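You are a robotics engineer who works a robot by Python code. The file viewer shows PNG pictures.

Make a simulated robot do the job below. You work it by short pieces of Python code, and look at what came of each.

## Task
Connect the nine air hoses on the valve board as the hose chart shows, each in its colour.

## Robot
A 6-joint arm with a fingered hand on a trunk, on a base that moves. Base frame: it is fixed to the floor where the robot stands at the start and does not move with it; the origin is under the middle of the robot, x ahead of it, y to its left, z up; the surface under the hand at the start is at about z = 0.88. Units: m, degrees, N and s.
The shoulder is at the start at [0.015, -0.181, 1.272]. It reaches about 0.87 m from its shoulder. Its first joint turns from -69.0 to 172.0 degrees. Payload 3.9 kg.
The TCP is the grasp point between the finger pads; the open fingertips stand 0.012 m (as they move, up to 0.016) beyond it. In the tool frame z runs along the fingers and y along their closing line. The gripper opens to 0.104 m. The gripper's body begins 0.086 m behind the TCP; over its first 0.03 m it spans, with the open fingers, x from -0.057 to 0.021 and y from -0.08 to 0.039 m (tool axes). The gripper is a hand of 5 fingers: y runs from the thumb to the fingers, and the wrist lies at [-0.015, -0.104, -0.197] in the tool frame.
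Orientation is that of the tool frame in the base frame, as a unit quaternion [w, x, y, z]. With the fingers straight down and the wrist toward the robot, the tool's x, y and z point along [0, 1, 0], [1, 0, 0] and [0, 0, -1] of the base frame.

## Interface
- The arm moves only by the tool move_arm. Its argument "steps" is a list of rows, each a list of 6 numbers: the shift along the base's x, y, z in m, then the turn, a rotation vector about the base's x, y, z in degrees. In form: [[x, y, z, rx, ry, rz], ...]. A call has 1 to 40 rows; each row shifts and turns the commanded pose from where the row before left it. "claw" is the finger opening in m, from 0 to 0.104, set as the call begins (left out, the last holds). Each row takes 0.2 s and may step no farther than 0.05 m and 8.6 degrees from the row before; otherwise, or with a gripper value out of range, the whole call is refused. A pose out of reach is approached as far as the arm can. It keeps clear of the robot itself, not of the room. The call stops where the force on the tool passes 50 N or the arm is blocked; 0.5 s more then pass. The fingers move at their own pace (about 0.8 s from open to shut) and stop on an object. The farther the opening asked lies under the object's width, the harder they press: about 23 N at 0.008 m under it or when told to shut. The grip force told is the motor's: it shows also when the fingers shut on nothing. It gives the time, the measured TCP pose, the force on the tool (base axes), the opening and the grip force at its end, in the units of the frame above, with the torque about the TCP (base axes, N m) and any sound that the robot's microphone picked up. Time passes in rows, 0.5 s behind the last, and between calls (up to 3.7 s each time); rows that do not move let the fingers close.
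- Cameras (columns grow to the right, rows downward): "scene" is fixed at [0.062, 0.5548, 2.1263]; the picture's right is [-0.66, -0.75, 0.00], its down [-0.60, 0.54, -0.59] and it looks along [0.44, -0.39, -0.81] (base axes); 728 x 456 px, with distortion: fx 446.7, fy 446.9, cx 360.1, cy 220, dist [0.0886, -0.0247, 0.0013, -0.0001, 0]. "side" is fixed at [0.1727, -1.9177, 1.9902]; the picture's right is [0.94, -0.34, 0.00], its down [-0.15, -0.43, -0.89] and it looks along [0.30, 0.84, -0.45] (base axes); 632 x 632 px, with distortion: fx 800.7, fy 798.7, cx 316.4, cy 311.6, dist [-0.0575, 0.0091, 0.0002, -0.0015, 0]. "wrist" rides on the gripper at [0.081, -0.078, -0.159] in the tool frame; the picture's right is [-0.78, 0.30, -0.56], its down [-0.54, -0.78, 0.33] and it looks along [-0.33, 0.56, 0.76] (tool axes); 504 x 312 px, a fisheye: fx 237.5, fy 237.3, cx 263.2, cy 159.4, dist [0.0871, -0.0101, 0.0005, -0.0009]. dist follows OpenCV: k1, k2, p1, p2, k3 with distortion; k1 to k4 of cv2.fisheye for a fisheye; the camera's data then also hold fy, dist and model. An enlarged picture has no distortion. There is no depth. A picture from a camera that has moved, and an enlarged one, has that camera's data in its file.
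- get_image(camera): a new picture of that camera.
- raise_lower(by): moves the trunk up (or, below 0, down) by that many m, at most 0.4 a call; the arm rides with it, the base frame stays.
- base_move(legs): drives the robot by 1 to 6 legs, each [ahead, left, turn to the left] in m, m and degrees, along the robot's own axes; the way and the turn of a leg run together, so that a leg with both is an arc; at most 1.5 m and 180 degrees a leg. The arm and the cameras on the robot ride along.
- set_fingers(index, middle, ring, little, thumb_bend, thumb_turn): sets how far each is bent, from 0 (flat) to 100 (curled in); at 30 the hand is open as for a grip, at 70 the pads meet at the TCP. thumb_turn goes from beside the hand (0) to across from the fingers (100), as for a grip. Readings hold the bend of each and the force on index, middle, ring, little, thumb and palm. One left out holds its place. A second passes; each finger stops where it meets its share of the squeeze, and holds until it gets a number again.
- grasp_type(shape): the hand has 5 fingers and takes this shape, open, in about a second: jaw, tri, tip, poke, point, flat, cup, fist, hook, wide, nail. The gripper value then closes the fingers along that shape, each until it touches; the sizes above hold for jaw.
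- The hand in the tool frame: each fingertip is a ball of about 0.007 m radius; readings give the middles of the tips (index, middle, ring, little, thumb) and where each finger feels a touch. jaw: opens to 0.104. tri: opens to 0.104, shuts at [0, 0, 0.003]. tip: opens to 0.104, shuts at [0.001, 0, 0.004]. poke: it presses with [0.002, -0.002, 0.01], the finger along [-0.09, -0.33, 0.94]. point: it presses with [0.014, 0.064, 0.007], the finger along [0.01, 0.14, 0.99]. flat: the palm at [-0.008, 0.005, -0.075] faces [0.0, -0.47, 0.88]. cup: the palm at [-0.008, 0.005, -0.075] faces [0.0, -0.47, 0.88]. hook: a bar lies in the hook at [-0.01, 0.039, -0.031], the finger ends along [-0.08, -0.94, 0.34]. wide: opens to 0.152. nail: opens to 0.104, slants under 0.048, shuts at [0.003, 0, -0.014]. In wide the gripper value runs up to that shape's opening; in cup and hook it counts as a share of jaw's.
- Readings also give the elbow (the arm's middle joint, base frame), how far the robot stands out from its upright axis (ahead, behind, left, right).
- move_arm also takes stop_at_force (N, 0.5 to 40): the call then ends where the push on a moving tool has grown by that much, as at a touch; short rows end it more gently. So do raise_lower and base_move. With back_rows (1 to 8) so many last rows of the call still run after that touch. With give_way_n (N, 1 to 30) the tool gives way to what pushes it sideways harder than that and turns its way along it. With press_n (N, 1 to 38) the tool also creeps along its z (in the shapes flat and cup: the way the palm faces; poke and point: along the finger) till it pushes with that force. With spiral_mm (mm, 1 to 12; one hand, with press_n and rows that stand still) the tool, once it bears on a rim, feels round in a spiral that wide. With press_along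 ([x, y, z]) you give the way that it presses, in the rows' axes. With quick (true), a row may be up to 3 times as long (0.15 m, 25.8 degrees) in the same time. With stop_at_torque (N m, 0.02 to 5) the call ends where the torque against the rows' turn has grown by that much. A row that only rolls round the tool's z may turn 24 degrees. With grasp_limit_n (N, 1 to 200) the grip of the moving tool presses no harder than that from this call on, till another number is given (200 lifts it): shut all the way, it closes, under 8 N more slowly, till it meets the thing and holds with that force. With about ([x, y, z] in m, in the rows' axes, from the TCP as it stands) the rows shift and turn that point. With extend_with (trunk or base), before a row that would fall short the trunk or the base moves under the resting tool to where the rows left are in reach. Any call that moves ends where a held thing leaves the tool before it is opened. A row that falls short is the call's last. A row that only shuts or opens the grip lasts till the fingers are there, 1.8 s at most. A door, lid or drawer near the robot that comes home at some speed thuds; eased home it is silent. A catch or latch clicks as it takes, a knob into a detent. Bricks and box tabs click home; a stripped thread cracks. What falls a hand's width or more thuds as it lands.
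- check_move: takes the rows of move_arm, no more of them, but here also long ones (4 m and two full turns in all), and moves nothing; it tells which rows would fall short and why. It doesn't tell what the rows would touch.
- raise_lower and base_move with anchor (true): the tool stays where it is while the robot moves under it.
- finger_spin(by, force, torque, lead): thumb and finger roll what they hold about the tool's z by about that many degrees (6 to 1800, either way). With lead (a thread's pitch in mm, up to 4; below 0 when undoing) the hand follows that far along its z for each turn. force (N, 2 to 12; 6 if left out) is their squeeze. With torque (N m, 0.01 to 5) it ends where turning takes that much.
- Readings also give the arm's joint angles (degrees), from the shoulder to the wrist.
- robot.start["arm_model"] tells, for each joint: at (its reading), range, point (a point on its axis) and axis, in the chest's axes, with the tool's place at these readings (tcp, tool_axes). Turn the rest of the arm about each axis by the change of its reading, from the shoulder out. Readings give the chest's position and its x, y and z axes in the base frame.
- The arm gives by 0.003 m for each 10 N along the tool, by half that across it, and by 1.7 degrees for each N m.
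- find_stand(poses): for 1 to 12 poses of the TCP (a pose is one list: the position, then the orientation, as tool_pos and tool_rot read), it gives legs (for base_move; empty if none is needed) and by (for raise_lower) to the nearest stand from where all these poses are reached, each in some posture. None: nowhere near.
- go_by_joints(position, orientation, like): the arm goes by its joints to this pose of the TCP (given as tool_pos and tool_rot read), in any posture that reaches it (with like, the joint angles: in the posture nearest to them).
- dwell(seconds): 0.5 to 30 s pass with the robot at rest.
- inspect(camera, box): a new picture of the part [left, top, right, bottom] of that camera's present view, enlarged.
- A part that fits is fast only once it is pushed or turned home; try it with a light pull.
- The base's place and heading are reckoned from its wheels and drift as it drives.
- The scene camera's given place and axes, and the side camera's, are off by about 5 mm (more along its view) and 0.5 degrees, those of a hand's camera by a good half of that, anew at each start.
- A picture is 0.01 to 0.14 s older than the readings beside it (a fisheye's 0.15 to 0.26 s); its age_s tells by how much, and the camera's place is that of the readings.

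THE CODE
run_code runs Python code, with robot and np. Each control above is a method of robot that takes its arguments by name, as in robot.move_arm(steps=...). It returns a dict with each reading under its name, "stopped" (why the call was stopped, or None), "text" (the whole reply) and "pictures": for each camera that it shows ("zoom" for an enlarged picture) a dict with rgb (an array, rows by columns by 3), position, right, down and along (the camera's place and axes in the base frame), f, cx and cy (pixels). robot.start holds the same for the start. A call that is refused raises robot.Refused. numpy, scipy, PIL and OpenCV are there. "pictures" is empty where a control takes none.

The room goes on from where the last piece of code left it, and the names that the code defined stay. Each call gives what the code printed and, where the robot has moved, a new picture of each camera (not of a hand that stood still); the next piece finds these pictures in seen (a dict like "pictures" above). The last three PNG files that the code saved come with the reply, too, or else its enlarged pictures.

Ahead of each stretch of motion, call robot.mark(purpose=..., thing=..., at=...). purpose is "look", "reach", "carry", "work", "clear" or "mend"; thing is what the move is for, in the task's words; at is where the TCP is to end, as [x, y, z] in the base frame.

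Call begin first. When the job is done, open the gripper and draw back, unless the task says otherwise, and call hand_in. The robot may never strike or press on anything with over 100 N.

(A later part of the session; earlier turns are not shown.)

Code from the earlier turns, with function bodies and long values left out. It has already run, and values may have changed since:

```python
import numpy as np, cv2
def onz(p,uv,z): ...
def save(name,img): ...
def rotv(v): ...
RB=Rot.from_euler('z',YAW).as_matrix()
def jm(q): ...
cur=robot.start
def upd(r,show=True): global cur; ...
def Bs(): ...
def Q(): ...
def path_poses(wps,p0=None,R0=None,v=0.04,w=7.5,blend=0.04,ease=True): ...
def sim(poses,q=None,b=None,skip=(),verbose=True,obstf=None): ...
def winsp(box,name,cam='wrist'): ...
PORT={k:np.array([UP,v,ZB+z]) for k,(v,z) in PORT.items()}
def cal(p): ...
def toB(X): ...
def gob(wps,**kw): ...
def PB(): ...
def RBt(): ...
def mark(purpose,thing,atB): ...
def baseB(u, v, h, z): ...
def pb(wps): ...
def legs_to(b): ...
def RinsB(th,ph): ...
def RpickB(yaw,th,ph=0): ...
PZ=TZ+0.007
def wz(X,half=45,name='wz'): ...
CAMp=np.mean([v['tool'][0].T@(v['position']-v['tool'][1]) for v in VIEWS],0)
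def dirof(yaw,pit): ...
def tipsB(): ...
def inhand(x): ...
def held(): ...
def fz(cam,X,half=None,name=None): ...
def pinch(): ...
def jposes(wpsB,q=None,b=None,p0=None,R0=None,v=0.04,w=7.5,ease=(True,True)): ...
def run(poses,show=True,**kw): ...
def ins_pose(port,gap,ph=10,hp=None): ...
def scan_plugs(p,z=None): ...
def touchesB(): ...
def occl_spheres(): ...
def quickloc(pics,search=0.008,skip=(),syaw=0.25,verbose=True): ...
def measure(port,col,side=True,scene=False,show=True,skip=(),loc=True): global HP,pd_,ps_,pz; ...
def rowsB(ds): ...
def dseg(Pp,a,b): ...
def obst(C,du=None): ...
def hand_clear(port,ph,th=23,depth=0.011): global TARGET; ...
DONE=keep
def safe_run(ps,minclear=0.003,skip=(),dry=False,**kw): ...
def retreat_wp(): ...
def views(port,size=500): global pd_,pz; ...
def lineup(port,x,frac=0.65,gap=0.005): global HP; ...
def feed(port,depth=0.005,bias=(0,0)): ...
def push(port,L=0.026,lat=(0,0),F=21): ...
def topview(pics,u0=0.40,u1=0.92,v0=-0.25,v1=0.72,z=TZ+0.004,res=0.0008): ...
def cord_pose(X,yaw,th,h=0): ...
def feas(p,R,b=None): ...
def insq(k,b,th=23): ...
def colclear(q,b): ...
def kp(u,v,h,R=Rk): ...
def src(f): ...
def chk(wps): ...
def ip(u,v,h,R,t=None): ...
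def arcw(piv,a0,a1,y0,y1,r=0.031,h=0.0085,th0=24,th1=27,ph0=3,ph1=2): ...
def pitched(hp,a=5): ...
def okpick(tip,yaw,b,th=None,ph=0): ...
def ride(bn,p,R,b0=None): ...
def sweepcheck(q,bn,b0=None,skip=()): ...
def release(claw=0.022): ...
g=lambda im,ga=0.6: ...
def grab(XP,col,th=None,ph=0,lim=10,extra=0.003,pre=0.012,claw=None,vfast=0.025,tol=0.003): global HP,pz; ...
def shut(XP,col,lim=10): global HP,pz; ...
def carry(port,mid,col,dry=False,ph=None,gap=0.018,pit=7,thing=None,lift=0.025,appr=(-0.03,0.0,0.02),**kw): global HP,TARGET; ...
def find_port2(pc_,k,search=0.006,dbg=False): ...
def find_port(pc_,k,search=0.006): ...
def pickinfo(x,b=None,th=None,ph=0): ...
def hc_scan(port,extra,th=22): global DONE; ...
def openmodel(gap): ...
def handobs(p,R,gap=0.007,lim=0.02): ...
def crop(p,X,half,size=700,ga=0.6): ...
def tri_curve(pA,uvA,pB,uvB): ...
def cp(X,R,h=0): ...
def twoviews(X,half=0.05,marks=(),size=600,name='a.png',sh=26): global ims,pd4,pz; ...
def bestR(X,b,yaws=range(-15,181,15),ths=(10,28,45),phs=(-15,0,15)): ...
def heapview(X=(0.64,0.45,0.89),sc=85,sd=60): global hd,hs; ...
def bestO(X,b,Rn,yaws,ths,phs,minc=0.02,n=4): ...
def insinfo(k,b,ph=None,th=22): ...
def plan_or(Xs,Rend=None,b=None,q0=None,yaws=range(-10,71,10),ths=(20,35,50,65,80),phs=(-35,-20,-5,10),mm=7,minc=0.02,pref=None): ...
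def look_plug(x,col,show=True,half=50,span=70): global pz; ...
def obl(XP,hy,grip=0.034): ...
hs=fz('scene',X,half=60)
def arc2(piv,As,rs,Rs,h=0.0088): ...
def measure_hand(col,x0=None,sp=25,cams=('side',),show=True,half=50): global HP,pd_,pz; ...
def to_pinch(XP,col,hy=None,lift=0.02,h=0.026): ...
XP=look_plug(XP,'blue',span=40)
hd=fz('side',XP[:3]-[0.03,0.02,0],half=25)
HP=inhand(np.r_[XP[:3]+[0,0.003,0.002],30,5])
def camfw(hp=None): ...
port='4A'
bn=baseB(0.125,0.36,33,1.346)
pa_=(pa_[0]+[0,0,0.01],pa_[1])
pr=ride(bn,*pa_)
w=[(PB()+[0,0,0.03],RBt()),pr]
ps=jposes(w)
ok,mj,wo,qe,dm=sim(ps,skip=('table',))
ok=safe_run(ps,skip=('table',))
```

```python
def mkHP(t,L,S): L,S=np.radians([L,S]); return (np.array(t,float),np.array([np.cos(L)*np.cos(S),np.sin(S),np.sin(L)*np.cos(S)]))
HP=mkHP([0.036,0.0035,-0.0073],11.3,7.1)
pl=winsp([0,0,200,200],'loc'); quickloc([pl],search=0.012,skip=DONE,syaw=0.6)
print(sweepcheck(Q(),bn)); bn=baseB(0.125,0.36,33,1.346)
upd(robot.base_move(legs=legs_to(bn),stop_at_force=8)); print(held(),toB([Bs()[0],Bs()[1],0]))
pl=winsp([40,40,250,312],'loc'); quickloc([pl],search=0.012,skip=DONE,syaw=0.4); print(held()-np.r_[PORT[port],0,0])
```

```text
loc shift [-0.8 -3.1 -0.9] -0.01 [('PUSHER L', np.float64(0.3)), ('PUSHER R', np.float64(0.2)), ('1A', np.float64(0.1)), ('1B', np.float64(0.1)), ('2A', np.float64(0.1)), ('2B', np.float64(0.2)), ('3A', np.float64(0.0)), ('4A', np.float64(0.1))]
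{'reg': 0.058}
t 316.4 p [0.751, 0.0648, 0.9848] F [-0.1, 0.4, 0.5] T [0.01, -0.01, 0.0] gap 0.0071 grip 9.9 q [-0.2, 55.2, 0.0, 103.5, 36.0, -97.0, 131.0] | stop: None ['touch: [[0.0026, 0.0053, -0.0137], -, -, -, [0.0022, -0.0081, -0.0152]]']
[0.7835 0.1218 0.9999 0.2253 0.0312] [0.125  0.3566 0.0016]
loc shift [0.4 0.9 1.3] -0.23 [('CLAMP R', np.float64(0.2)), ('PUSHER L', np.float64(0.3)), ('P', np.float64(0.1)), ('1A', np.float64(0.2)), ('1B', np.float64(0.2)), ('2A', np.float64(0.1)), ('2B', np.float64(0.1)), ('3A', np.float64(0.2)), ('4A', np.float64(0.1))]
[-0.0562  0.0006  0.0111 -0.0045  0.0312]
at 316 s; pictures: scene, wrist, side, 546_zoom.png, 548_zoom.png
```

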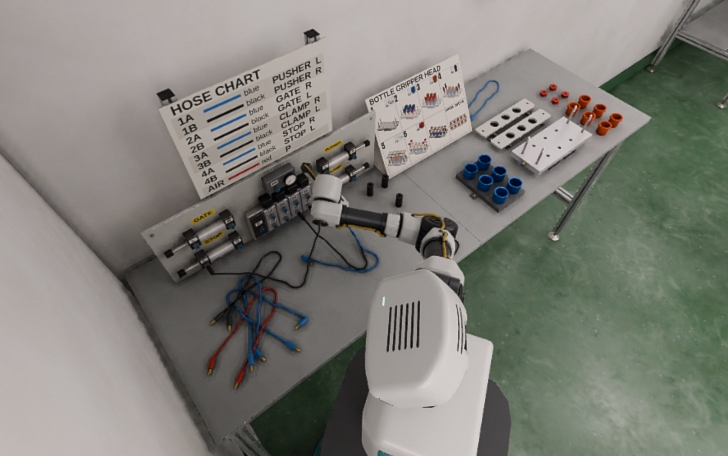

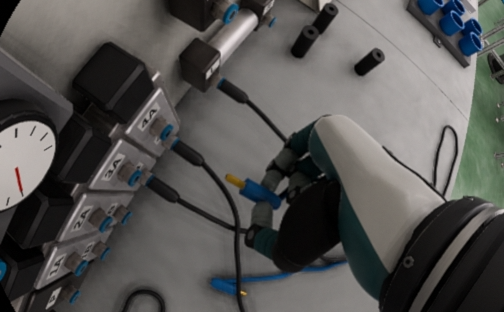

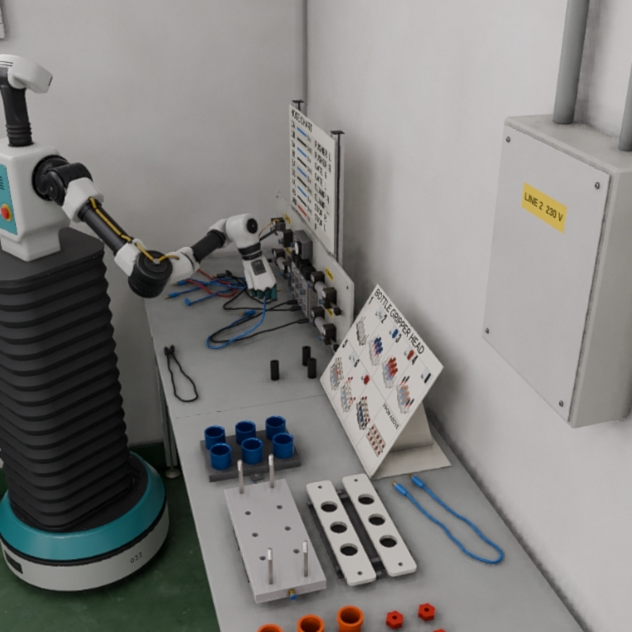

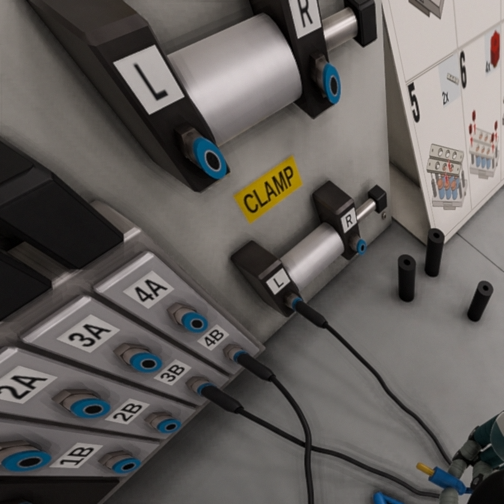

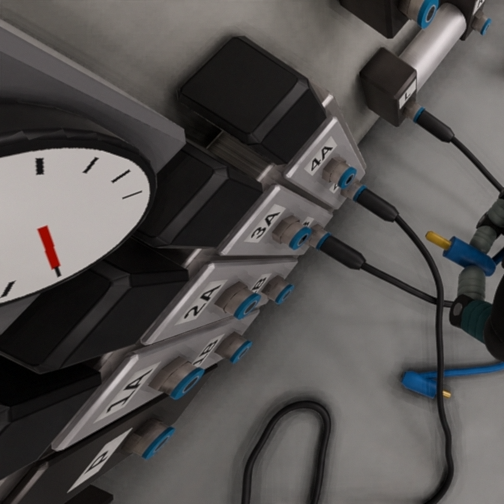

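```python
p,R=ins_pose(port,0.02,25); ok=safe_run(path_poses(pb([(p,R)]),v=0.015),skip=('table',))
x2=measure(port,'blue'); print(camfw())
```

```text
sim 4 rows ok True margin 21 maxstep 4 q [  9.  51.   0.  91.  34. -93. 122.] {'board': (0.045, 3, 28), 'chart': (0.04, 3, 28), 'valve': (0.057, 3, 18), 'reg': (0.032, 3, 28), 'cyl': (0.059, 3, 5), 'ports': (0.047, 3, 5), 'plugs': (0.044, 3, 18)}
    (0.76,0.13,0.99) (0.79,0.13,0.98)
t 317.6 p [0.7866, 0.0616, 0.9739] F [-0.6, -0.2, -1.0] T [-0.01, 0.0, 0.0] gap 0.0071 grip 9.9 q [8.8, 49.3, 0.0, 92.1, 32.4, -94.9, 122.0] | stop: None ['touch: [[0.0029, 0.0047, -0.014], -, -, -, [0.0015, -0.0078, -0.0152]]', "joints allow a turn about the tool's z of: [40.0, -80.0]"]
loc shift [-1.1  0.3 -0.7] 0.09 [('4A', np.float64(0.2)), ('CLAMP R', np.float64(0.5)), ('PUSHER L', np.float64(0.1)), ('1A', np.float64(0.1)), ('1B', np.float64(0.3)), ('2A', np.float64(0.1)), ('2B', np.float64(0.2)), ('3A', np.float64(0.4)), ('4A', np.float64(0.3))]
tri [ 1.9 -0.3  5.5] 1.9
in hand: tip [ 0.0378 -0.0011 -0.01  ] lean 7.0 skew 1.2 grip@35.9 mm, axis beyond contacts 0.2 mm, lateral -0.4
tip-port mm [-21.    2.9   4.2] yaw 3.6 pitch 6.6 [40, 32]
22.8
at 318 s; pictures: scene, wrist, side, o1.png
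```

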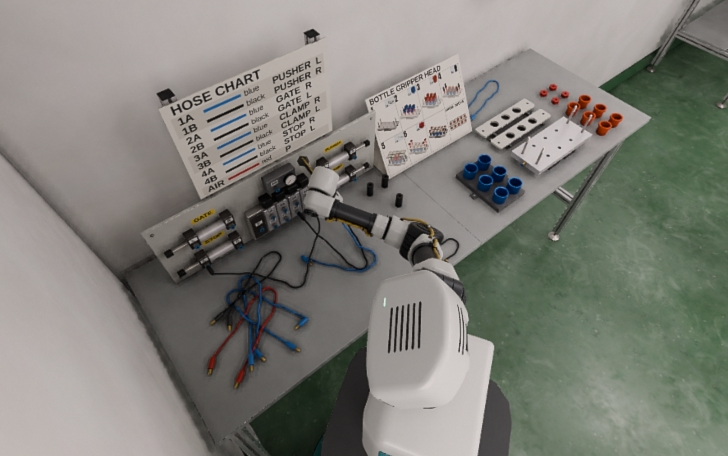

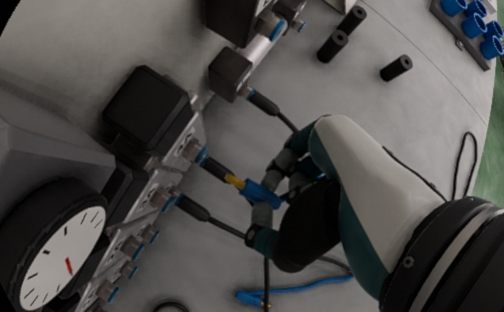

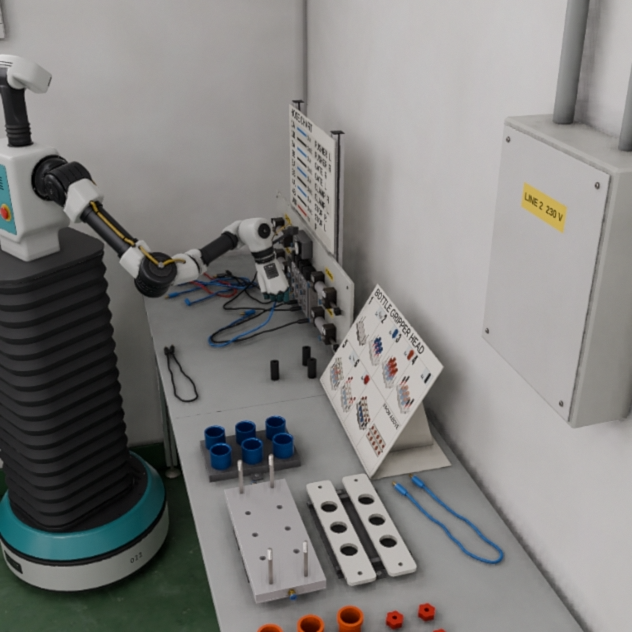

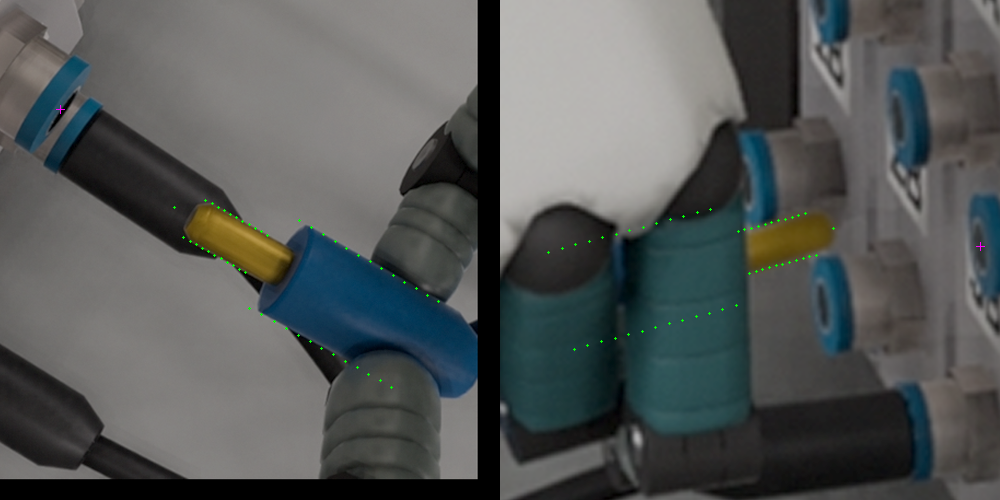

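```python
def axis_pt(hp=None):
    "point of the plug's axis at the pinch (tool frame) and its distance from the tip"
    t,d=HP if hp is None else hp; s=(t-pinch())@d; return t-s*d,s
def R_for(L,S,ph):
    d=mkHP([0,0,0],L,S)[1]; R=RinsB(L,ph); ax=np.cross(R@d,[1,0,0]); return (rotv(ax)@R if np.linalg.norm(ax)>1e-6 else R)
def lean_of(hp=None):
    t,d=HP if hp is None else hp; return np.degrees(np.arctan2(d[2],d[0])),np.degrees(np.arcsin(d[1]))
def entry(port,L,S,ph,gap=0.005):
    R=R_for(L,S,ph); p=PORT[port]-[gap,0,0]-R@HP[0]
    ok,mj,wo,qe,dm=sim(path_poses(pb([(p,R),(p+[gap+0.005,0,0],R)]),v=0.006,w=2.5),skip=('table',))
    if not ok or min(v[0] for v in wo.values())<0.003: print('NOT RUN'); return False
    gob([(p,R)],v=0.008,w=3,ease=False); print('  off',((held()[:3]-PORT[port])*1000).round(1),held()[3:].round(1)); return True
mark('work','blue hose end into port 4A',PB()+[0.036,0,0])
if entry(port,11,2.5,25):
    d=feed(port,0.005); views(port)
```

```text
sim 6 rows ok True margin 18 maxstep 3 q [ 20.  45.   0.  80.  27. -97. 117.] {'board': (0.015, 5, 28), 'chart': (0.008, 5, 28), 'valve': (0.035, 5, 18), 'reg': (0.02, 5, 28), 'cyl': (0.037, 5, 5), 'ports': (0.028, 5, 5), 'plugs': (0.037, 4, 18)}
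t 318.6 p [0.8012, 0.0614, 0.972] F [-0.1, -0.6, -0.8] T [-0.05, -0.01, 0.01] gap 0.0071 grip 9.8 q [16.7, 44.7, 0.0, 84.3, 27.8, -98.7, 119.5] | stop: None ['touch: [[0.0032, 0.0052, -0.0137], -, -, -, [0.0022, -0.0078, -0.0144]]', "joints allow a turn about the tool's z of: [60.0, -90.0]"]
  off [-5.9  1.2  0.8] [-0.6  4.3]
t 319.9 p [0.8105, 0.0577, 0.97] F [-4.2, 0.3, -0.8] T [0.0, -0.08, -0.04] gap 0.0071 grip 9.5 q [19.8, 43.4, 0.0, 80.1, 26.0, -97.9, 116.8] | stop: None ['touch: [[0.0032, 0.0057, -0.0136], -, -, -, [0.0007, -0.0081, -0.0155]]', "joints allow a turn about the tool's z of: [50.0, -90.0]"]
  fed [ 3.7 -1.8 -1.3] F [-4.2 -0.  -0.8] [9.2, 0.0, 0.0, 0.0, 9.1, 0.0]
at 320 s; pictures: scene, wrist, side, o1.png
```

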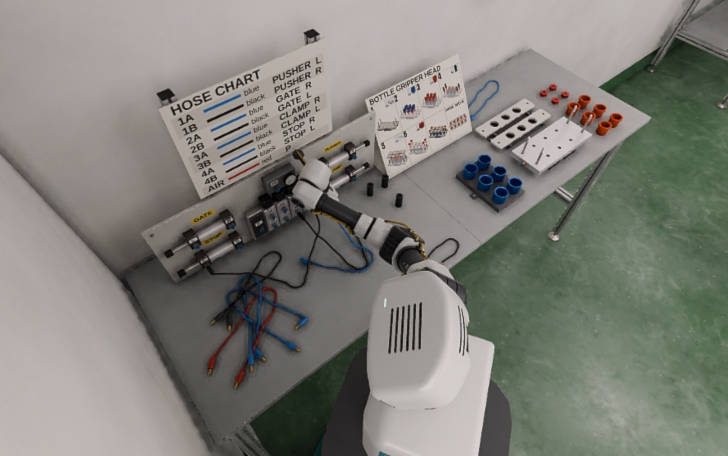

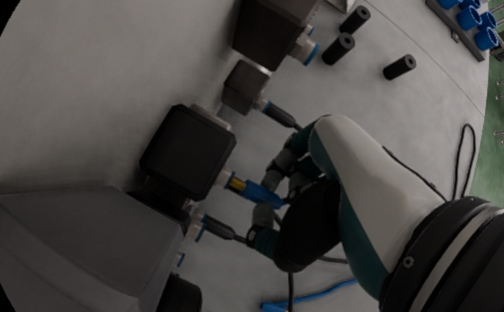

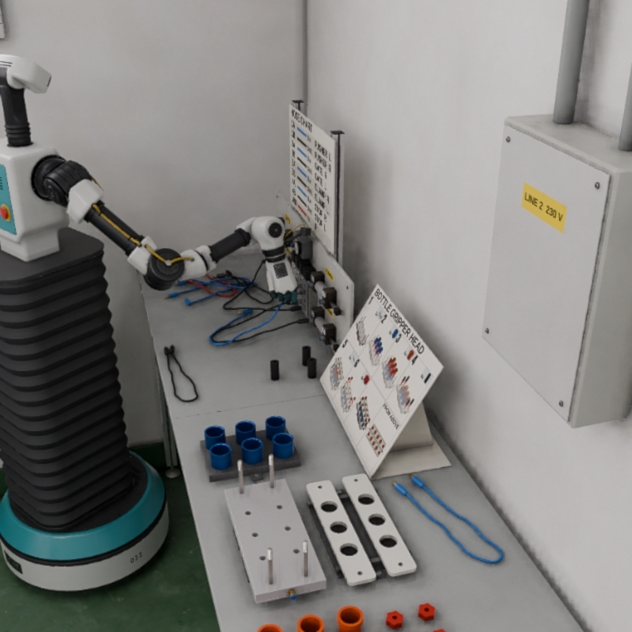

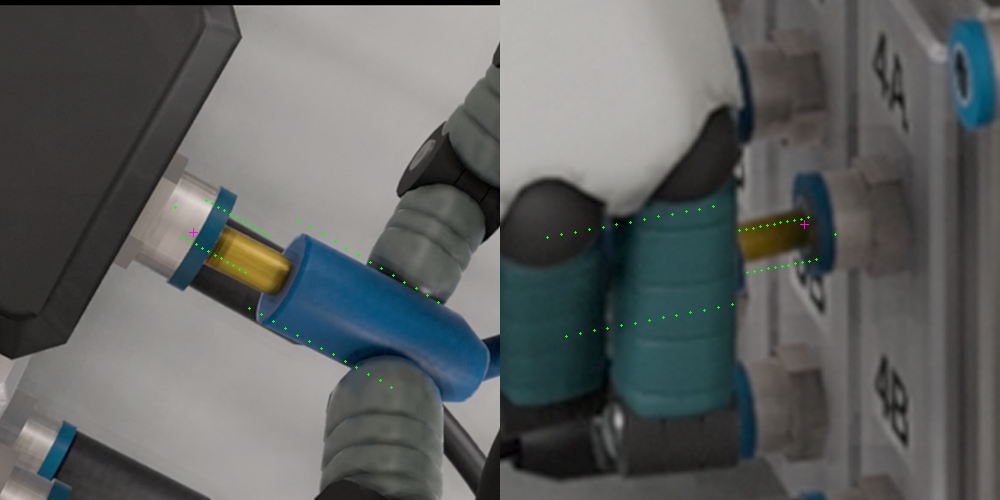

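```python
def relean(port,L,S,ph,du=0.0005):
    global HP
    c,s=axis_pt(); cw=RBt()@c+PB(); print('pinch off axis mm',((cw-PORT[port])*1000).round(1))
    R=R_for(L,S,ph); tgt=np.array([cw[0]+du,PORT[port][1],PORT[port][2]])
    gob([(tgt-R@c,R)],v=0.004,w=2.0,ease=False,stop_at_force=6)
    d=mkHP([0,0,0],L,S)[1]; HP=(c+s*d,d); print('pinch off axis mm',((RBt()@c+PB()-PORT[port])*1000).round(1),'F',(RB.T@cur['wrist_force']).round(1))
relean(port,18,1.5,25); views(port)
p=PB(); ok,mj,wo,qe,dm=sim(path_poses(pb([(p+[0.018,0,0],RBt())]),v=0.006),skip=('table',))
```

```text
pinch off axis mm [-32.3  -1.4  -3.9]
t 321.5 p [0.8133, 0.0595, 0.9726] F [-5.3, -0.7, -2.0] T [0.04, -0.02, -0.04] gap 0.0066 grip 10.1 q [15.4, 44.1, 0.0, 85.2, 24.6, -94.5, 125.1] | stop: None ['touch: [[0.0032, 0.0045, -0.0135], -, -, -, [0.001, -0.0076, -0.015]]', "joints allow a turn about the tool's z of: [70.0, -100.0]"]
pinch off axis mm [-31.4   0.8  -1.5] F [-5.2 -1.1 -2. ]
  sim 4 rows ok True margin 22 maxstep 2 q [ 20.  44.   0.  79.  24. -92. 122.] {'board': (0.019, 3, 28), 'chart': (0.008, 3, 28), 'valve': (0.019, 3, 18), 'reg': (0.026, 3, 28), 'cyl': (0.029, 3, 5), 'ports': (0.016, 3, 15), 'plugs': (0.038, 0, 18)}
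at 322 s; pictures: scene, wrist, side, o1.png
```

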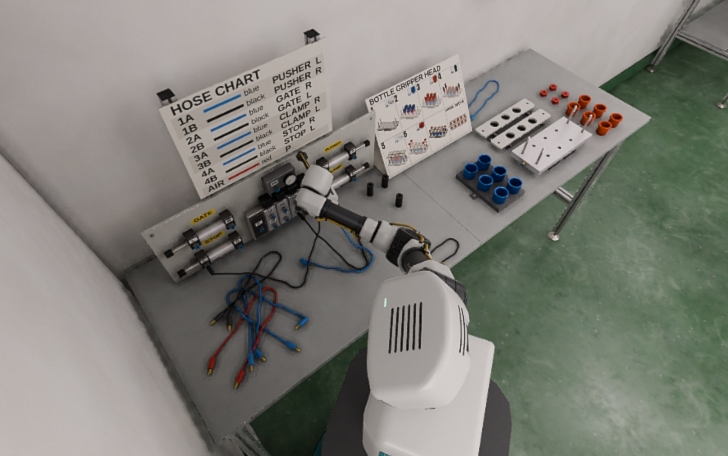

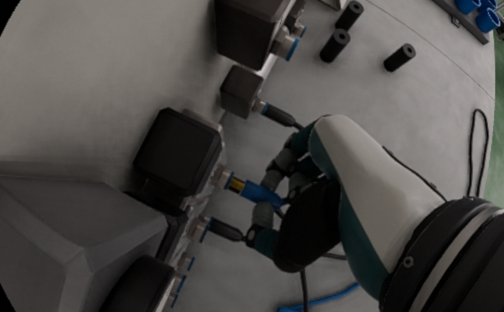

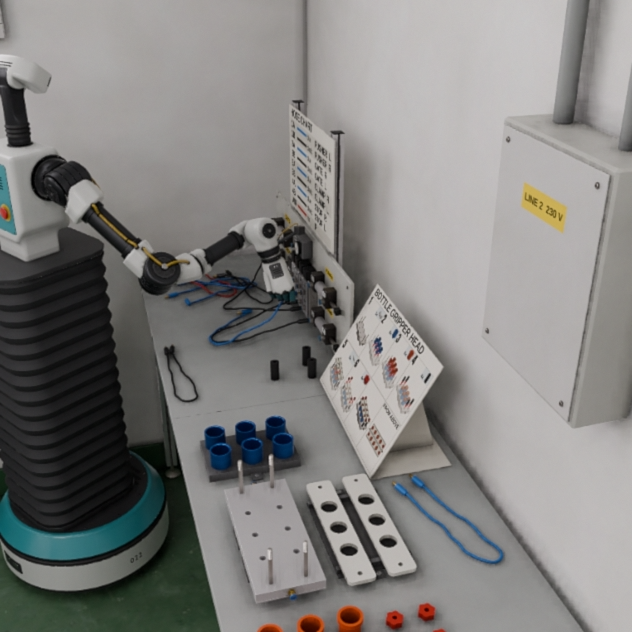

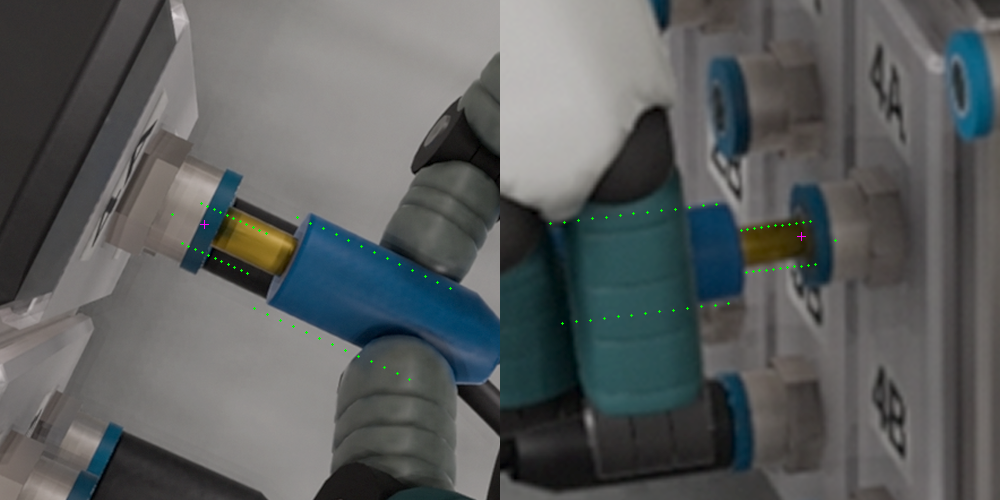

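```python
okp=push(port,L=0.022); print(okp); views(port)
```

```text
t 323.9 p [0.8262, 0.0588, 0.9734] F [-5.4, 0.1, 0.6] T [0.01, -0.05, -0.06] gap 0.0063 grip 21.4 q [18.8, 42.6, 0.0, 80.9, 22.6, -94.0, 122.5] | stop: stopped in row 8: the force on the tool changed by as much as was asked; the commanded pose now lies on the row's line, as far along as the tool got ['touch: [[0.003, 0.0056, -0.014], -, -, -, [-0.0001, -0.0069, -0.0161]]', "joints allow a turn about the tool's z of: [60.0, -100.0]", 'heard: snap', "stopped in row 8: the force on the tool changed by as much as was asked; the commanded pose now lies on the row's line, as far along as the tool got"]
  pushed [12.9  0.3  0.8] F [-5.4 -0.3  0.6] [21.3, 0.0, 0.0, 0.0, 21.3, 0.1]
True
at 324 s; pictures: scene, wrist, side, o1.png
```

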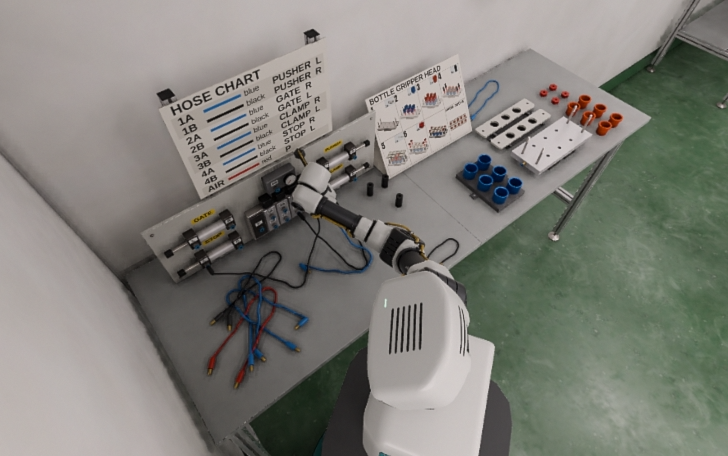

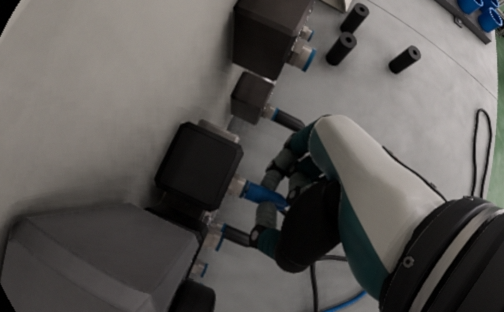

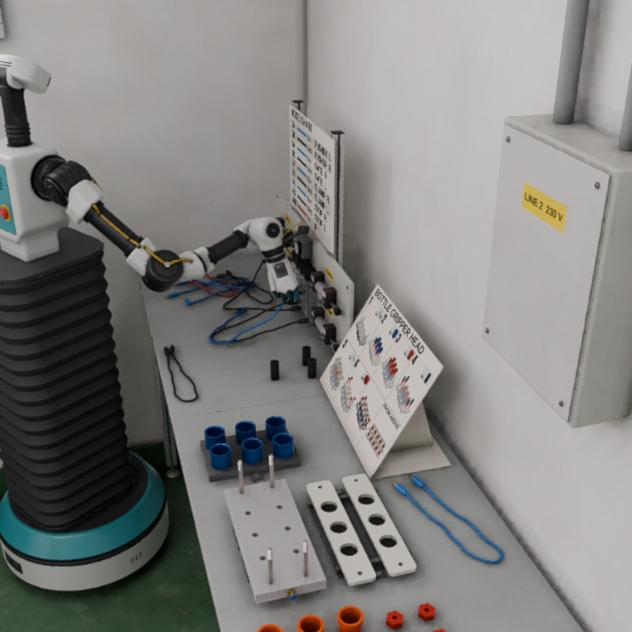

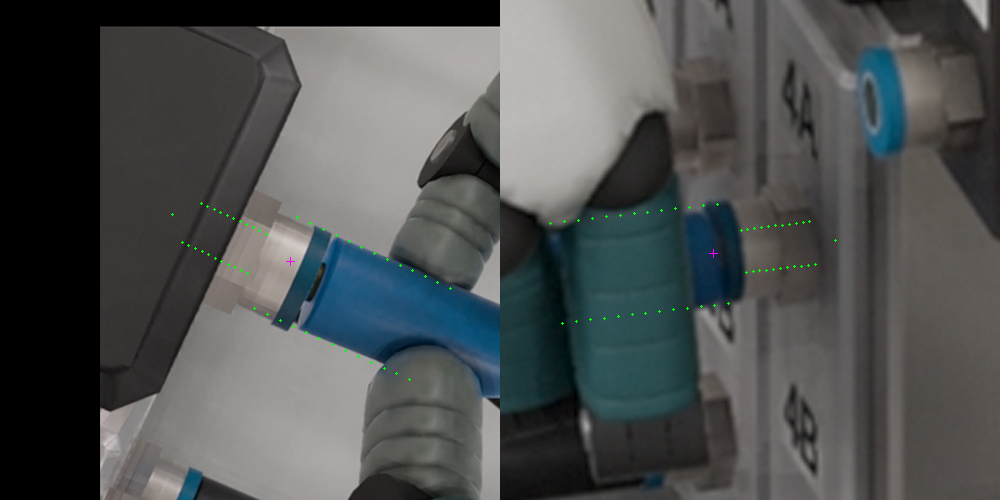

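```python
def seat(L=0.006,F=14):
    p_a=PB(); r=upd(robot.move_arm(steps=rowsB([[L/3,0,0]]*3),stop_at_force=F)); print('  more',((PB()-p_a)*1000).round(1),'F',(RB.T@cur['wrist_force']).round(1))
seat(); views(port)
```

```text
t 325.1 p [0.8271, 0.0578, 0.9741] F [-14.5, 1.0, -0.7] T [0.0, -0.17, -0.17] gap 0.0065 grip 22.8 q [20.2, 41.9, 0.0, 79.2, 21.5, -93.6, 121.2] | stop: None ['touch: [[0.0028, 0.0062, -0.0135], -, -, -, [-0.0009, -0.0073, -0.0158]]', "joints allow a turn about the tool's z of: [60.0, -100.0]"]
  more [ 1.  -0.9  0.7] F [-14.5  -0.1  -0.7]
at 325 s; pictures: scene, wrist, side, o1.png
```

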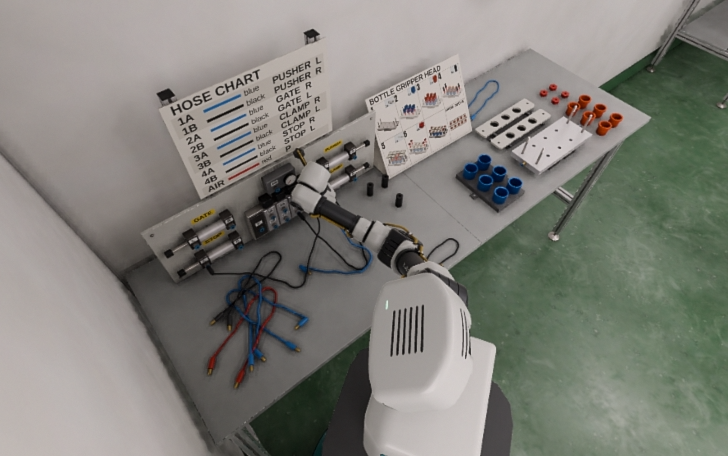

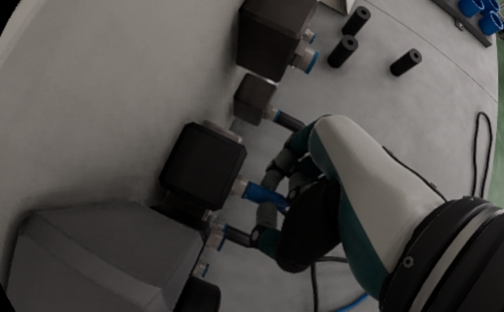

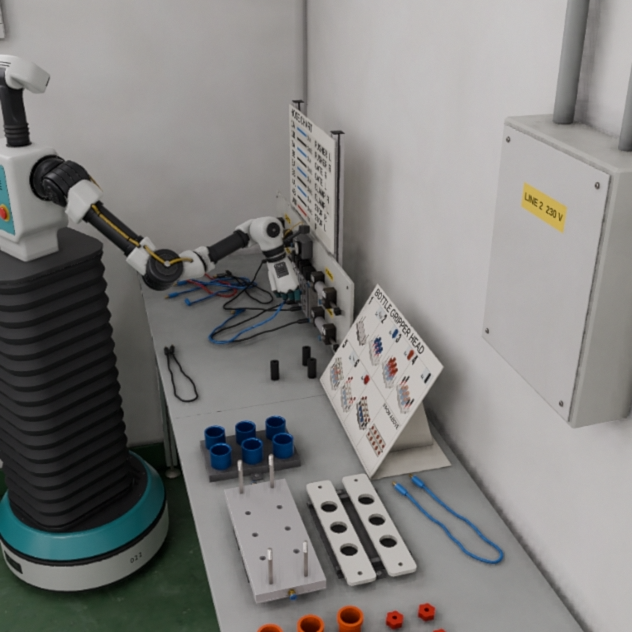

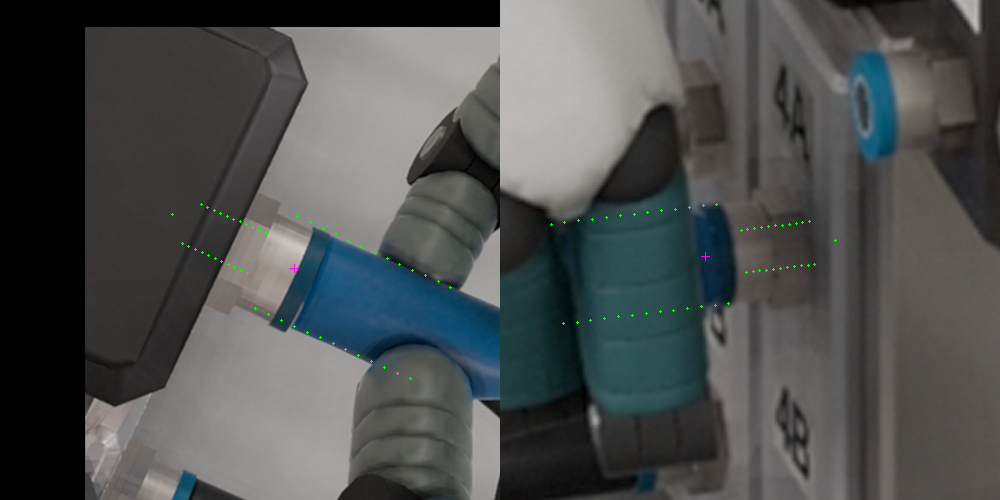

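```python
DONE.add('4A'); TARGET=None
release()
ok=safe_run(path_poses(pb(retreat_wp()),v=0.025,blend=0.01),skip=('plugs',))
heapview((0.68,0.22,0.9),sc=70,sd=50)
pz=wz(np.array([0.70,0.22,PZ]),half=70); save('c.png',g(pz['rgb'],0.7))
```

```text
t 326.0 p [0.8312, 0.058, 0.9748] F [-0.3, -0.2, 0.3] T [0.0, 0.02, 0.01] gap 0.0111 grip 0.1 q [20.1, 42.1, 0.0, 79.5, 21.6, -93.4, 121.3] | stop: None ['touch: [[0.0025, 0.0058, -0.0125], -, -, -, [-0.0016, -0.0073, -0.0158]]', "joints allow a turn about the tool's z of: [60.0, -100.0]"]
  sim 4 rows ok True margin 21 maxstep 6 q [  4.  59.   0.  97.  40. -93. 136.] {'board': (0.031, 0, 28), 'chart': (0.015, 0, 28), 'valve': (0.025, 0, 18), 'reg': (0.036, 0, 28), 'cyl': (0.032, 0, 16), 'ports': (0.023, 0, 18)}
    (0.82,0.12,0.98) (0.79,0.11,1.01)
t 327.4 p [0.7904, 0.0429, 1.0091] F [0.6, 0.0, 0.1] T [0.0, 0.01, 0.02] gap 0.0222 grip 0.1 q [6.6, 55.7, 0.0, 96.4, 36.5, -95.6, 133.4] | stop: None ["joints allow a turn about the tool's z of: [40.0, -30.0]"]
at 327 s; pictures: scene, wrist, side, a.png, b.png, c.png
```

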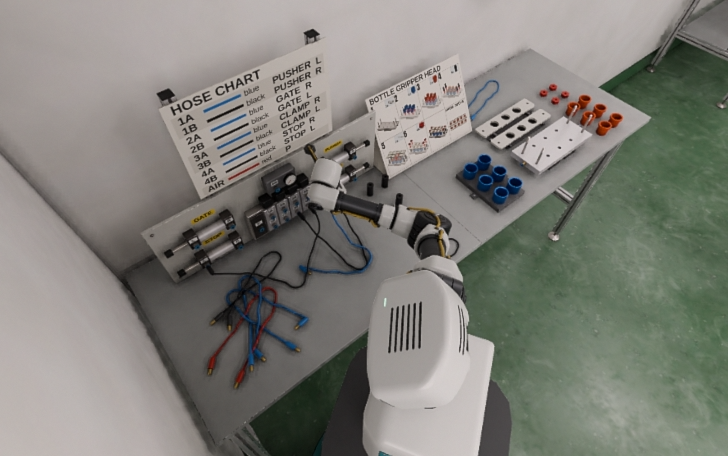

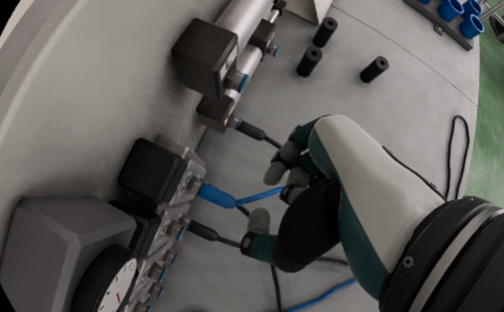

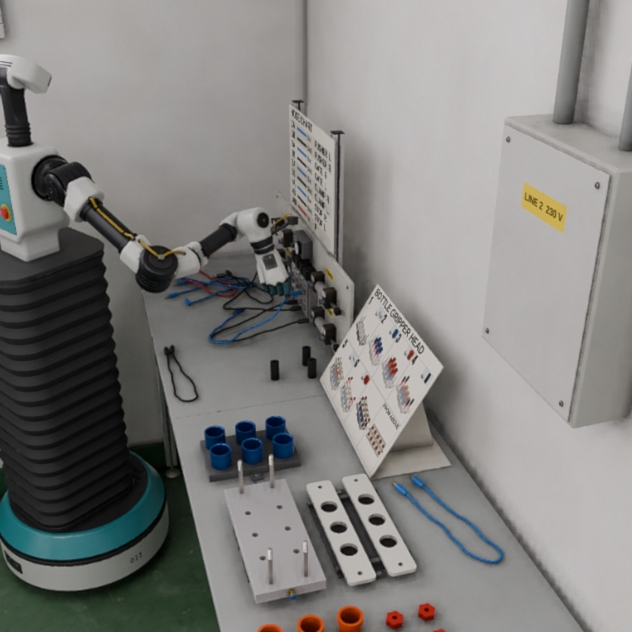

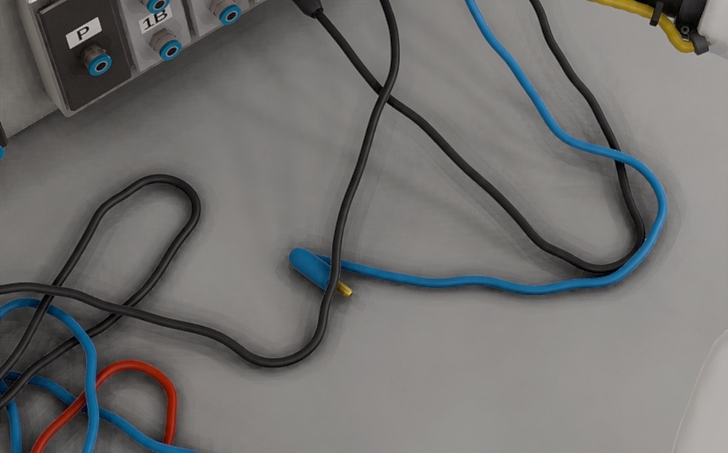

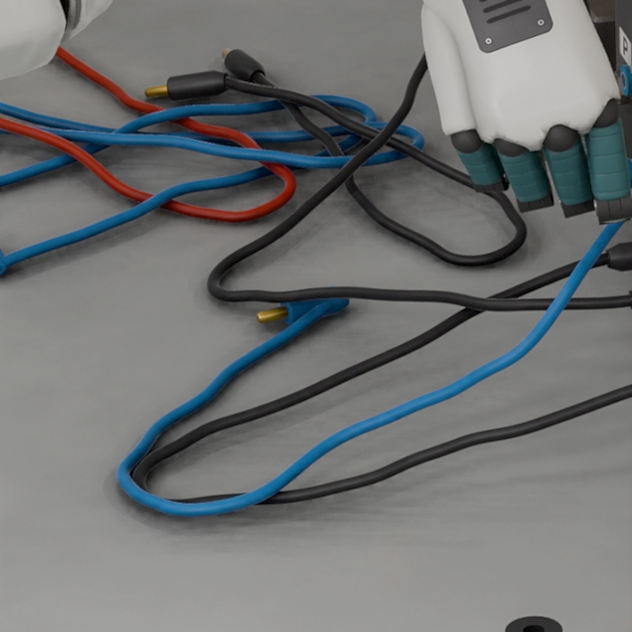

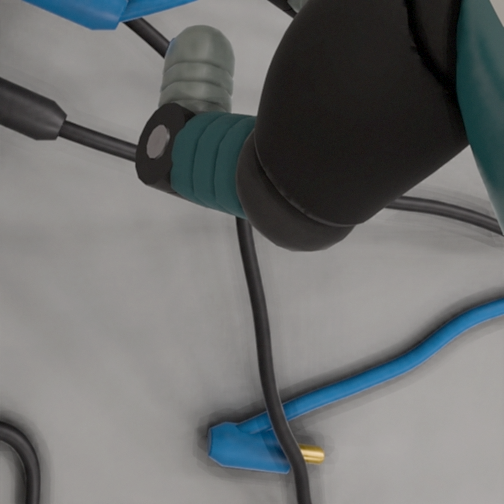

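```python
C2d=tri_curve(cal(hd),[(305,320),(270,345),(235,368),(205,398),(170,420),(140,450)],cal(hs),[(335,263),(380,275),(420,281),(480,281),(530,289),(590,283),(630,265)]); print(C2d.round(4))
H2d=tri_curve(cal(hd),[(225,296),(280,296),(340,293),(400,295),(470,303)],cal(hs),[(290,358),(320,325),(335,270),(345,210),(365,150),(385,90)]); print(H2d.round(4))
for uv in [(296,256),(350,293)]: print(onz(cal(hs),uv,PZ).round(4))
for X,yaws in (((0.655,0.205),(30,40,50)),((0.59,0.16),(30,40,60)),((0.565,0.17),(60,70,85))):
    print(X,[(y,th,(lambda q:None if q is None else (round(jm(q)),round(q[5])))(feas(*cord_pose(X,y,th)))) for y in yaws for th in (10,20)])
```

```text
[[0.6772 0.2447 0.8872 0.0001]
 [0.6568 0.2285 0.8846 0.    ]
 [0.6363 0.2095 0.8848 0.0001]
 [0.6172 0.1845 0.8842 0.    ]
 [0.5975 0.1672 0.8843 0.    ]
 [0.579  0.1416 0.8845 0.    ]]
[[0.646  0.2869 0.8843 0.    ]
 [0.6673 0.2539 0.8972 0.0001]
 [0.692  0.2285 0.9077 0.0001]
 [0.7148 0.1973 0.9184 0.    ]
 [0.7408 0.1619 0.9276 0.0001]]
[0.697  0.2624 0.889 ]
[0.6554 0.251  0.889 ]
(0.655, 0.205) [(30, 10, (25, -90)), (30, 20, (35, -80)), (40, 10, (31, -84)), (40, 20, (37, -74)), (50, 10, (37, -78)), (50, 20, (35, -67))]
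(0.59, 0.16) [(30, 10, (25, -90)), (30, 20, (29, -79)), (40, 10, (28, -83)), (40, 20, (27, -71)), (60, 10, (26, -67)), (60, 20, (24, -53))]
(0.565, 0.17) [(60, 10, (23, -68)), (60, 20, (23, -54)), (70, 10, (23, -59)), (70, 20, (18, -45)), (85, 10, (17, -45)), (85, 20, (10, -29))]
at 327 s; pictures: none, as the robot has not moved
```

```python
Xc=np.array([0.632,0.204]); pg=cord_pose(Xc,48,10,h=0.03)
w=[(np.array([0.72,0.16,0.99]),RpickB(22,15,12)),pg]; ps=jposes(w,v=0.04)
mark('reach','blue hose cord',cord_pose(Xc,48,10)[0]); ok=safe_run(ps,skip=('table',),claw=0.022)
def cordlook(X,half=0.04):
    global pz
    X=np.array([X[0],X[1],0.8847]); pz=wz(X,half=50); tv=topview([cal(pz)],u0=X[0]-half,u1=X[0]+half,v0=X[1]-half,v1=X[1]+half,z=0.8847,res=half/250)
    cv2.drawMarker(tv,(250,250),(255,0,255),cv2.MARKER_CROSS,15,1); save('a.png',tv)
cordlook(Xc,0.05)
```

```text
sim 9 rows ok True margin 15 maxstep 8 q [-15.  23.   0. 115. -13. -85.  88.] {'chart': (0.057, 0, 28), 'ports': (0.056, 0, 16), 'plugs': (0.045, 0, 18)}
    (0.74,0.15,1.01) (0.68,0.18,0.95) (0.63,0.20,0.90)
t 329.8 p [0.6403, 0.1518, 0.9048] F [-1.0, -0.3, -0.8] T [0.02, 0.0, 0.01] gap 0.0222 grip 0.1 q [-14.0, 20.9, 0.0, 115.3, -15.2, -86.3, 85.5] | stop: None ["joints allow a turn about the tool's z of: [40.0, -100.0]"]
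at 330 s; pictures: scene, wrist, side, a.png
```

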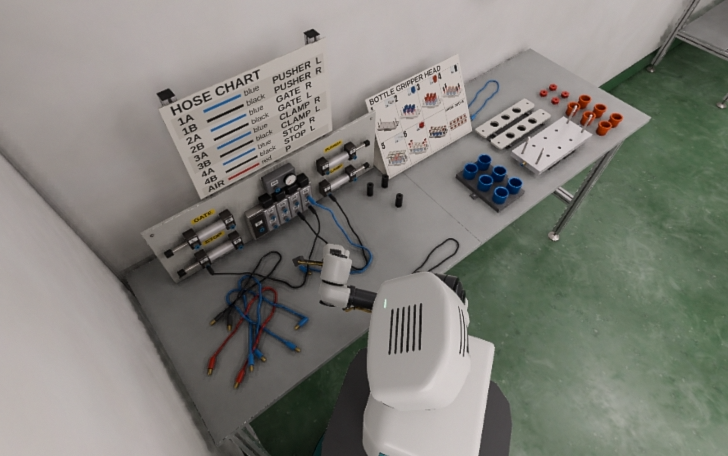

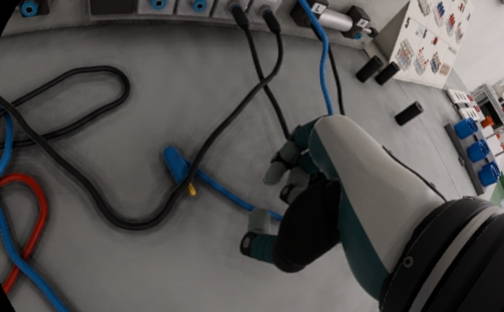

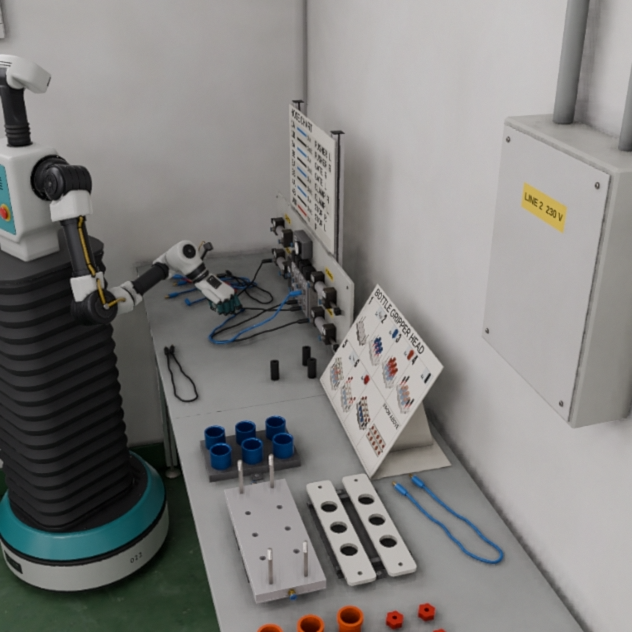

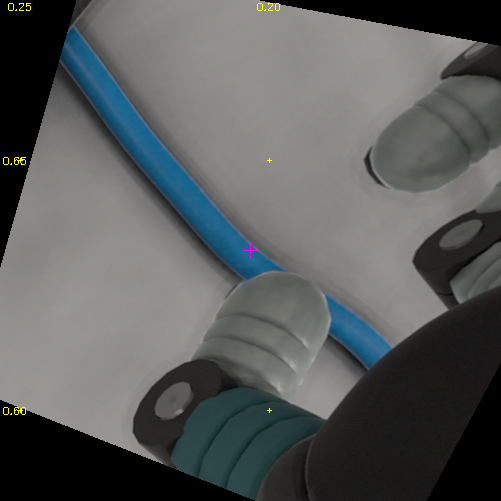

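```python
def cordgrab(X,yaw,th=10,lim=6):
    p,R=cord_pose(X,yaw,th,h=-0.004)
    a=path_poses(pb([(p+[0,0,0.012],R)]),v=0.02,ease=False); b=path_poses(pb([(p,R)]),p0=a[-1][0],R0=a[-1][1],v=0.005,ease=False)
    run(a+b,stop_at_force=3); print(tipsB()[[0,4]].round(4))
    upd(robot.move_arm(steps=[[0]*6]*4,claw=0.0,grasp_limit_n=lim,press_n=3,press_along=[0,0,-1])); print(tipsB()[[0,4]].round(4))
    pz=wz(np.array([X[0],X[1],0.886]),half=45); save('a.png',g(pz['rgb'],0.7))
Xc=np.array([0.631,0.2052]); cordgrab(Xc,48)
```

```text
t 332.0 p [0.6402, 0.1528, 0.8719] F [-0.1, 0.1, 0.9] T [0.0, -0.03, -0.03] gap 0.0222 grip 0.1 q [-14.6, 18.8, 0.0, 110.1, -17.2, -80.4, 86.1] | stop: stopped in row 5: the force on the tool changed by as much as was asked; the commanded pose now lies on the row's line, as far along as the tool got ['touch: [[0.0011, 0.0178, -0.0073], -, -, -, [-0.0021, -0.0208, -0.0077]]', "joints allow a turn about the tool's z of: [50.0, -90.0]", "stopped in row 5: the force on the tool changed by as much as was asked; the commanded pose now lies on the row's line, as far along as the tool got"]
[[0.6451 0.1943 0.8881]
 [0.6168 0.2188 0.8895]]
t 333.7 p [0.6406, 0.1505, 0.8727] F [-1.3, -0.5, 4.5] T [-0.01, -0.03, 0.0] gap 0.0005 grip 6.2 q [-14.7, 19.0, 0.0, 110.1, -17.1, -80.3, 86.2] | stop: None ['mean force: [0.07, -0.25, 3.58]', 'touch: [[0.0012, 0.0069, -0.0064], -, -, -, [-0.0009, -0.0053, -0.0068]]', "joints allow a turn about the tool's z of: [50.0, -90.0]"]
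[[0.6383 0.202  0.8883]
 [0.6235 0.2117 0.8903]]
at 334 s; pictures: scene, wrist, side, a.png
```

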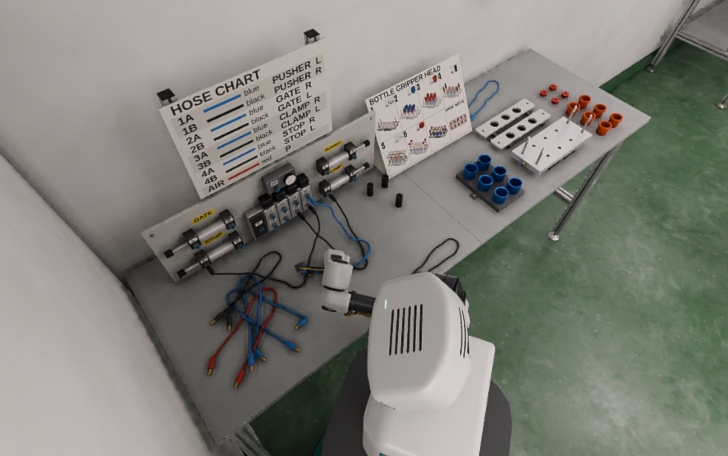

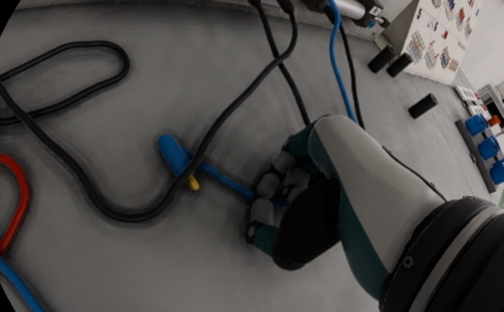

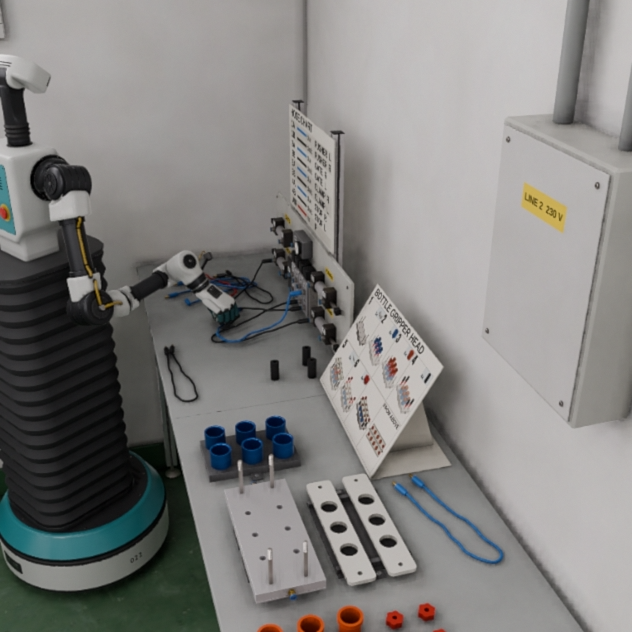

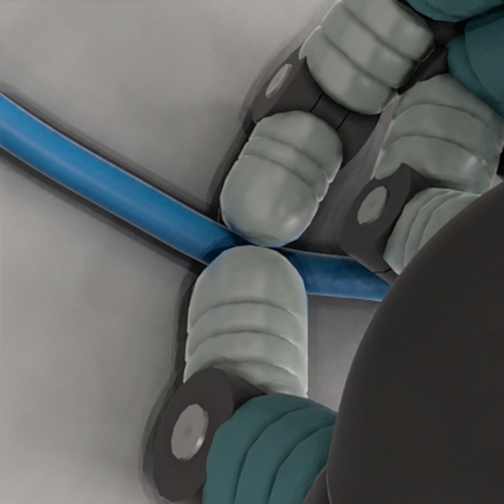

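```python
w=[cord_pose(Xc+0.004*dirof(225,0)[:2],48,10,0.004),cord_pose((0.585,0.165),50,10,0.006),cord_pose((0.545,0.118),52,10,0.007)]
ps=path_poses(pb(w),v=0.022,blend=0.01); mark('work','blue hose: draw its plug into the free strip',w[-1][0])
ok=safe_run(ps,skip=('table',))
pz=wz(np.array([0.62,0.21,PZ]),half=80); save('a.png',g(pz['rgb'],0.7)); print(scan_plugs(cal(pz)))
hd=fz('side',np.array([0.6,0.12,0.9]),half=55); save('b.png',g(hd['rgb'],0.7))
```

```text
sim 7 rows ok True margin 16 maxstep 7 q [-50.  46.   0. 124. -11. -68. 117.] {}
    (0.62,0.20,0.88) (0.58,0.16,0.88) (0.55,0.12,0.88)
t 336.1 p [0.5475, 0.0715, 0.8768] F [0.0, -0.7, 0.3] T [0.0, 0.01, 0.02] gap 0.0 grip 2.8 q [-46.8, 41.5, 0.0, 123.6, -12.2, -69.7, 111.2] | stop: None ["joints allow a turn about the tool's z of: [60.0, -20.0]"]
[('blue', array([ 0.5812,  0.2456,  0.889 , 82.4307,  0.1057]), 56, 0.98)]
at 336 s; pictures: scene, wrist, side, a.png, b.png
```

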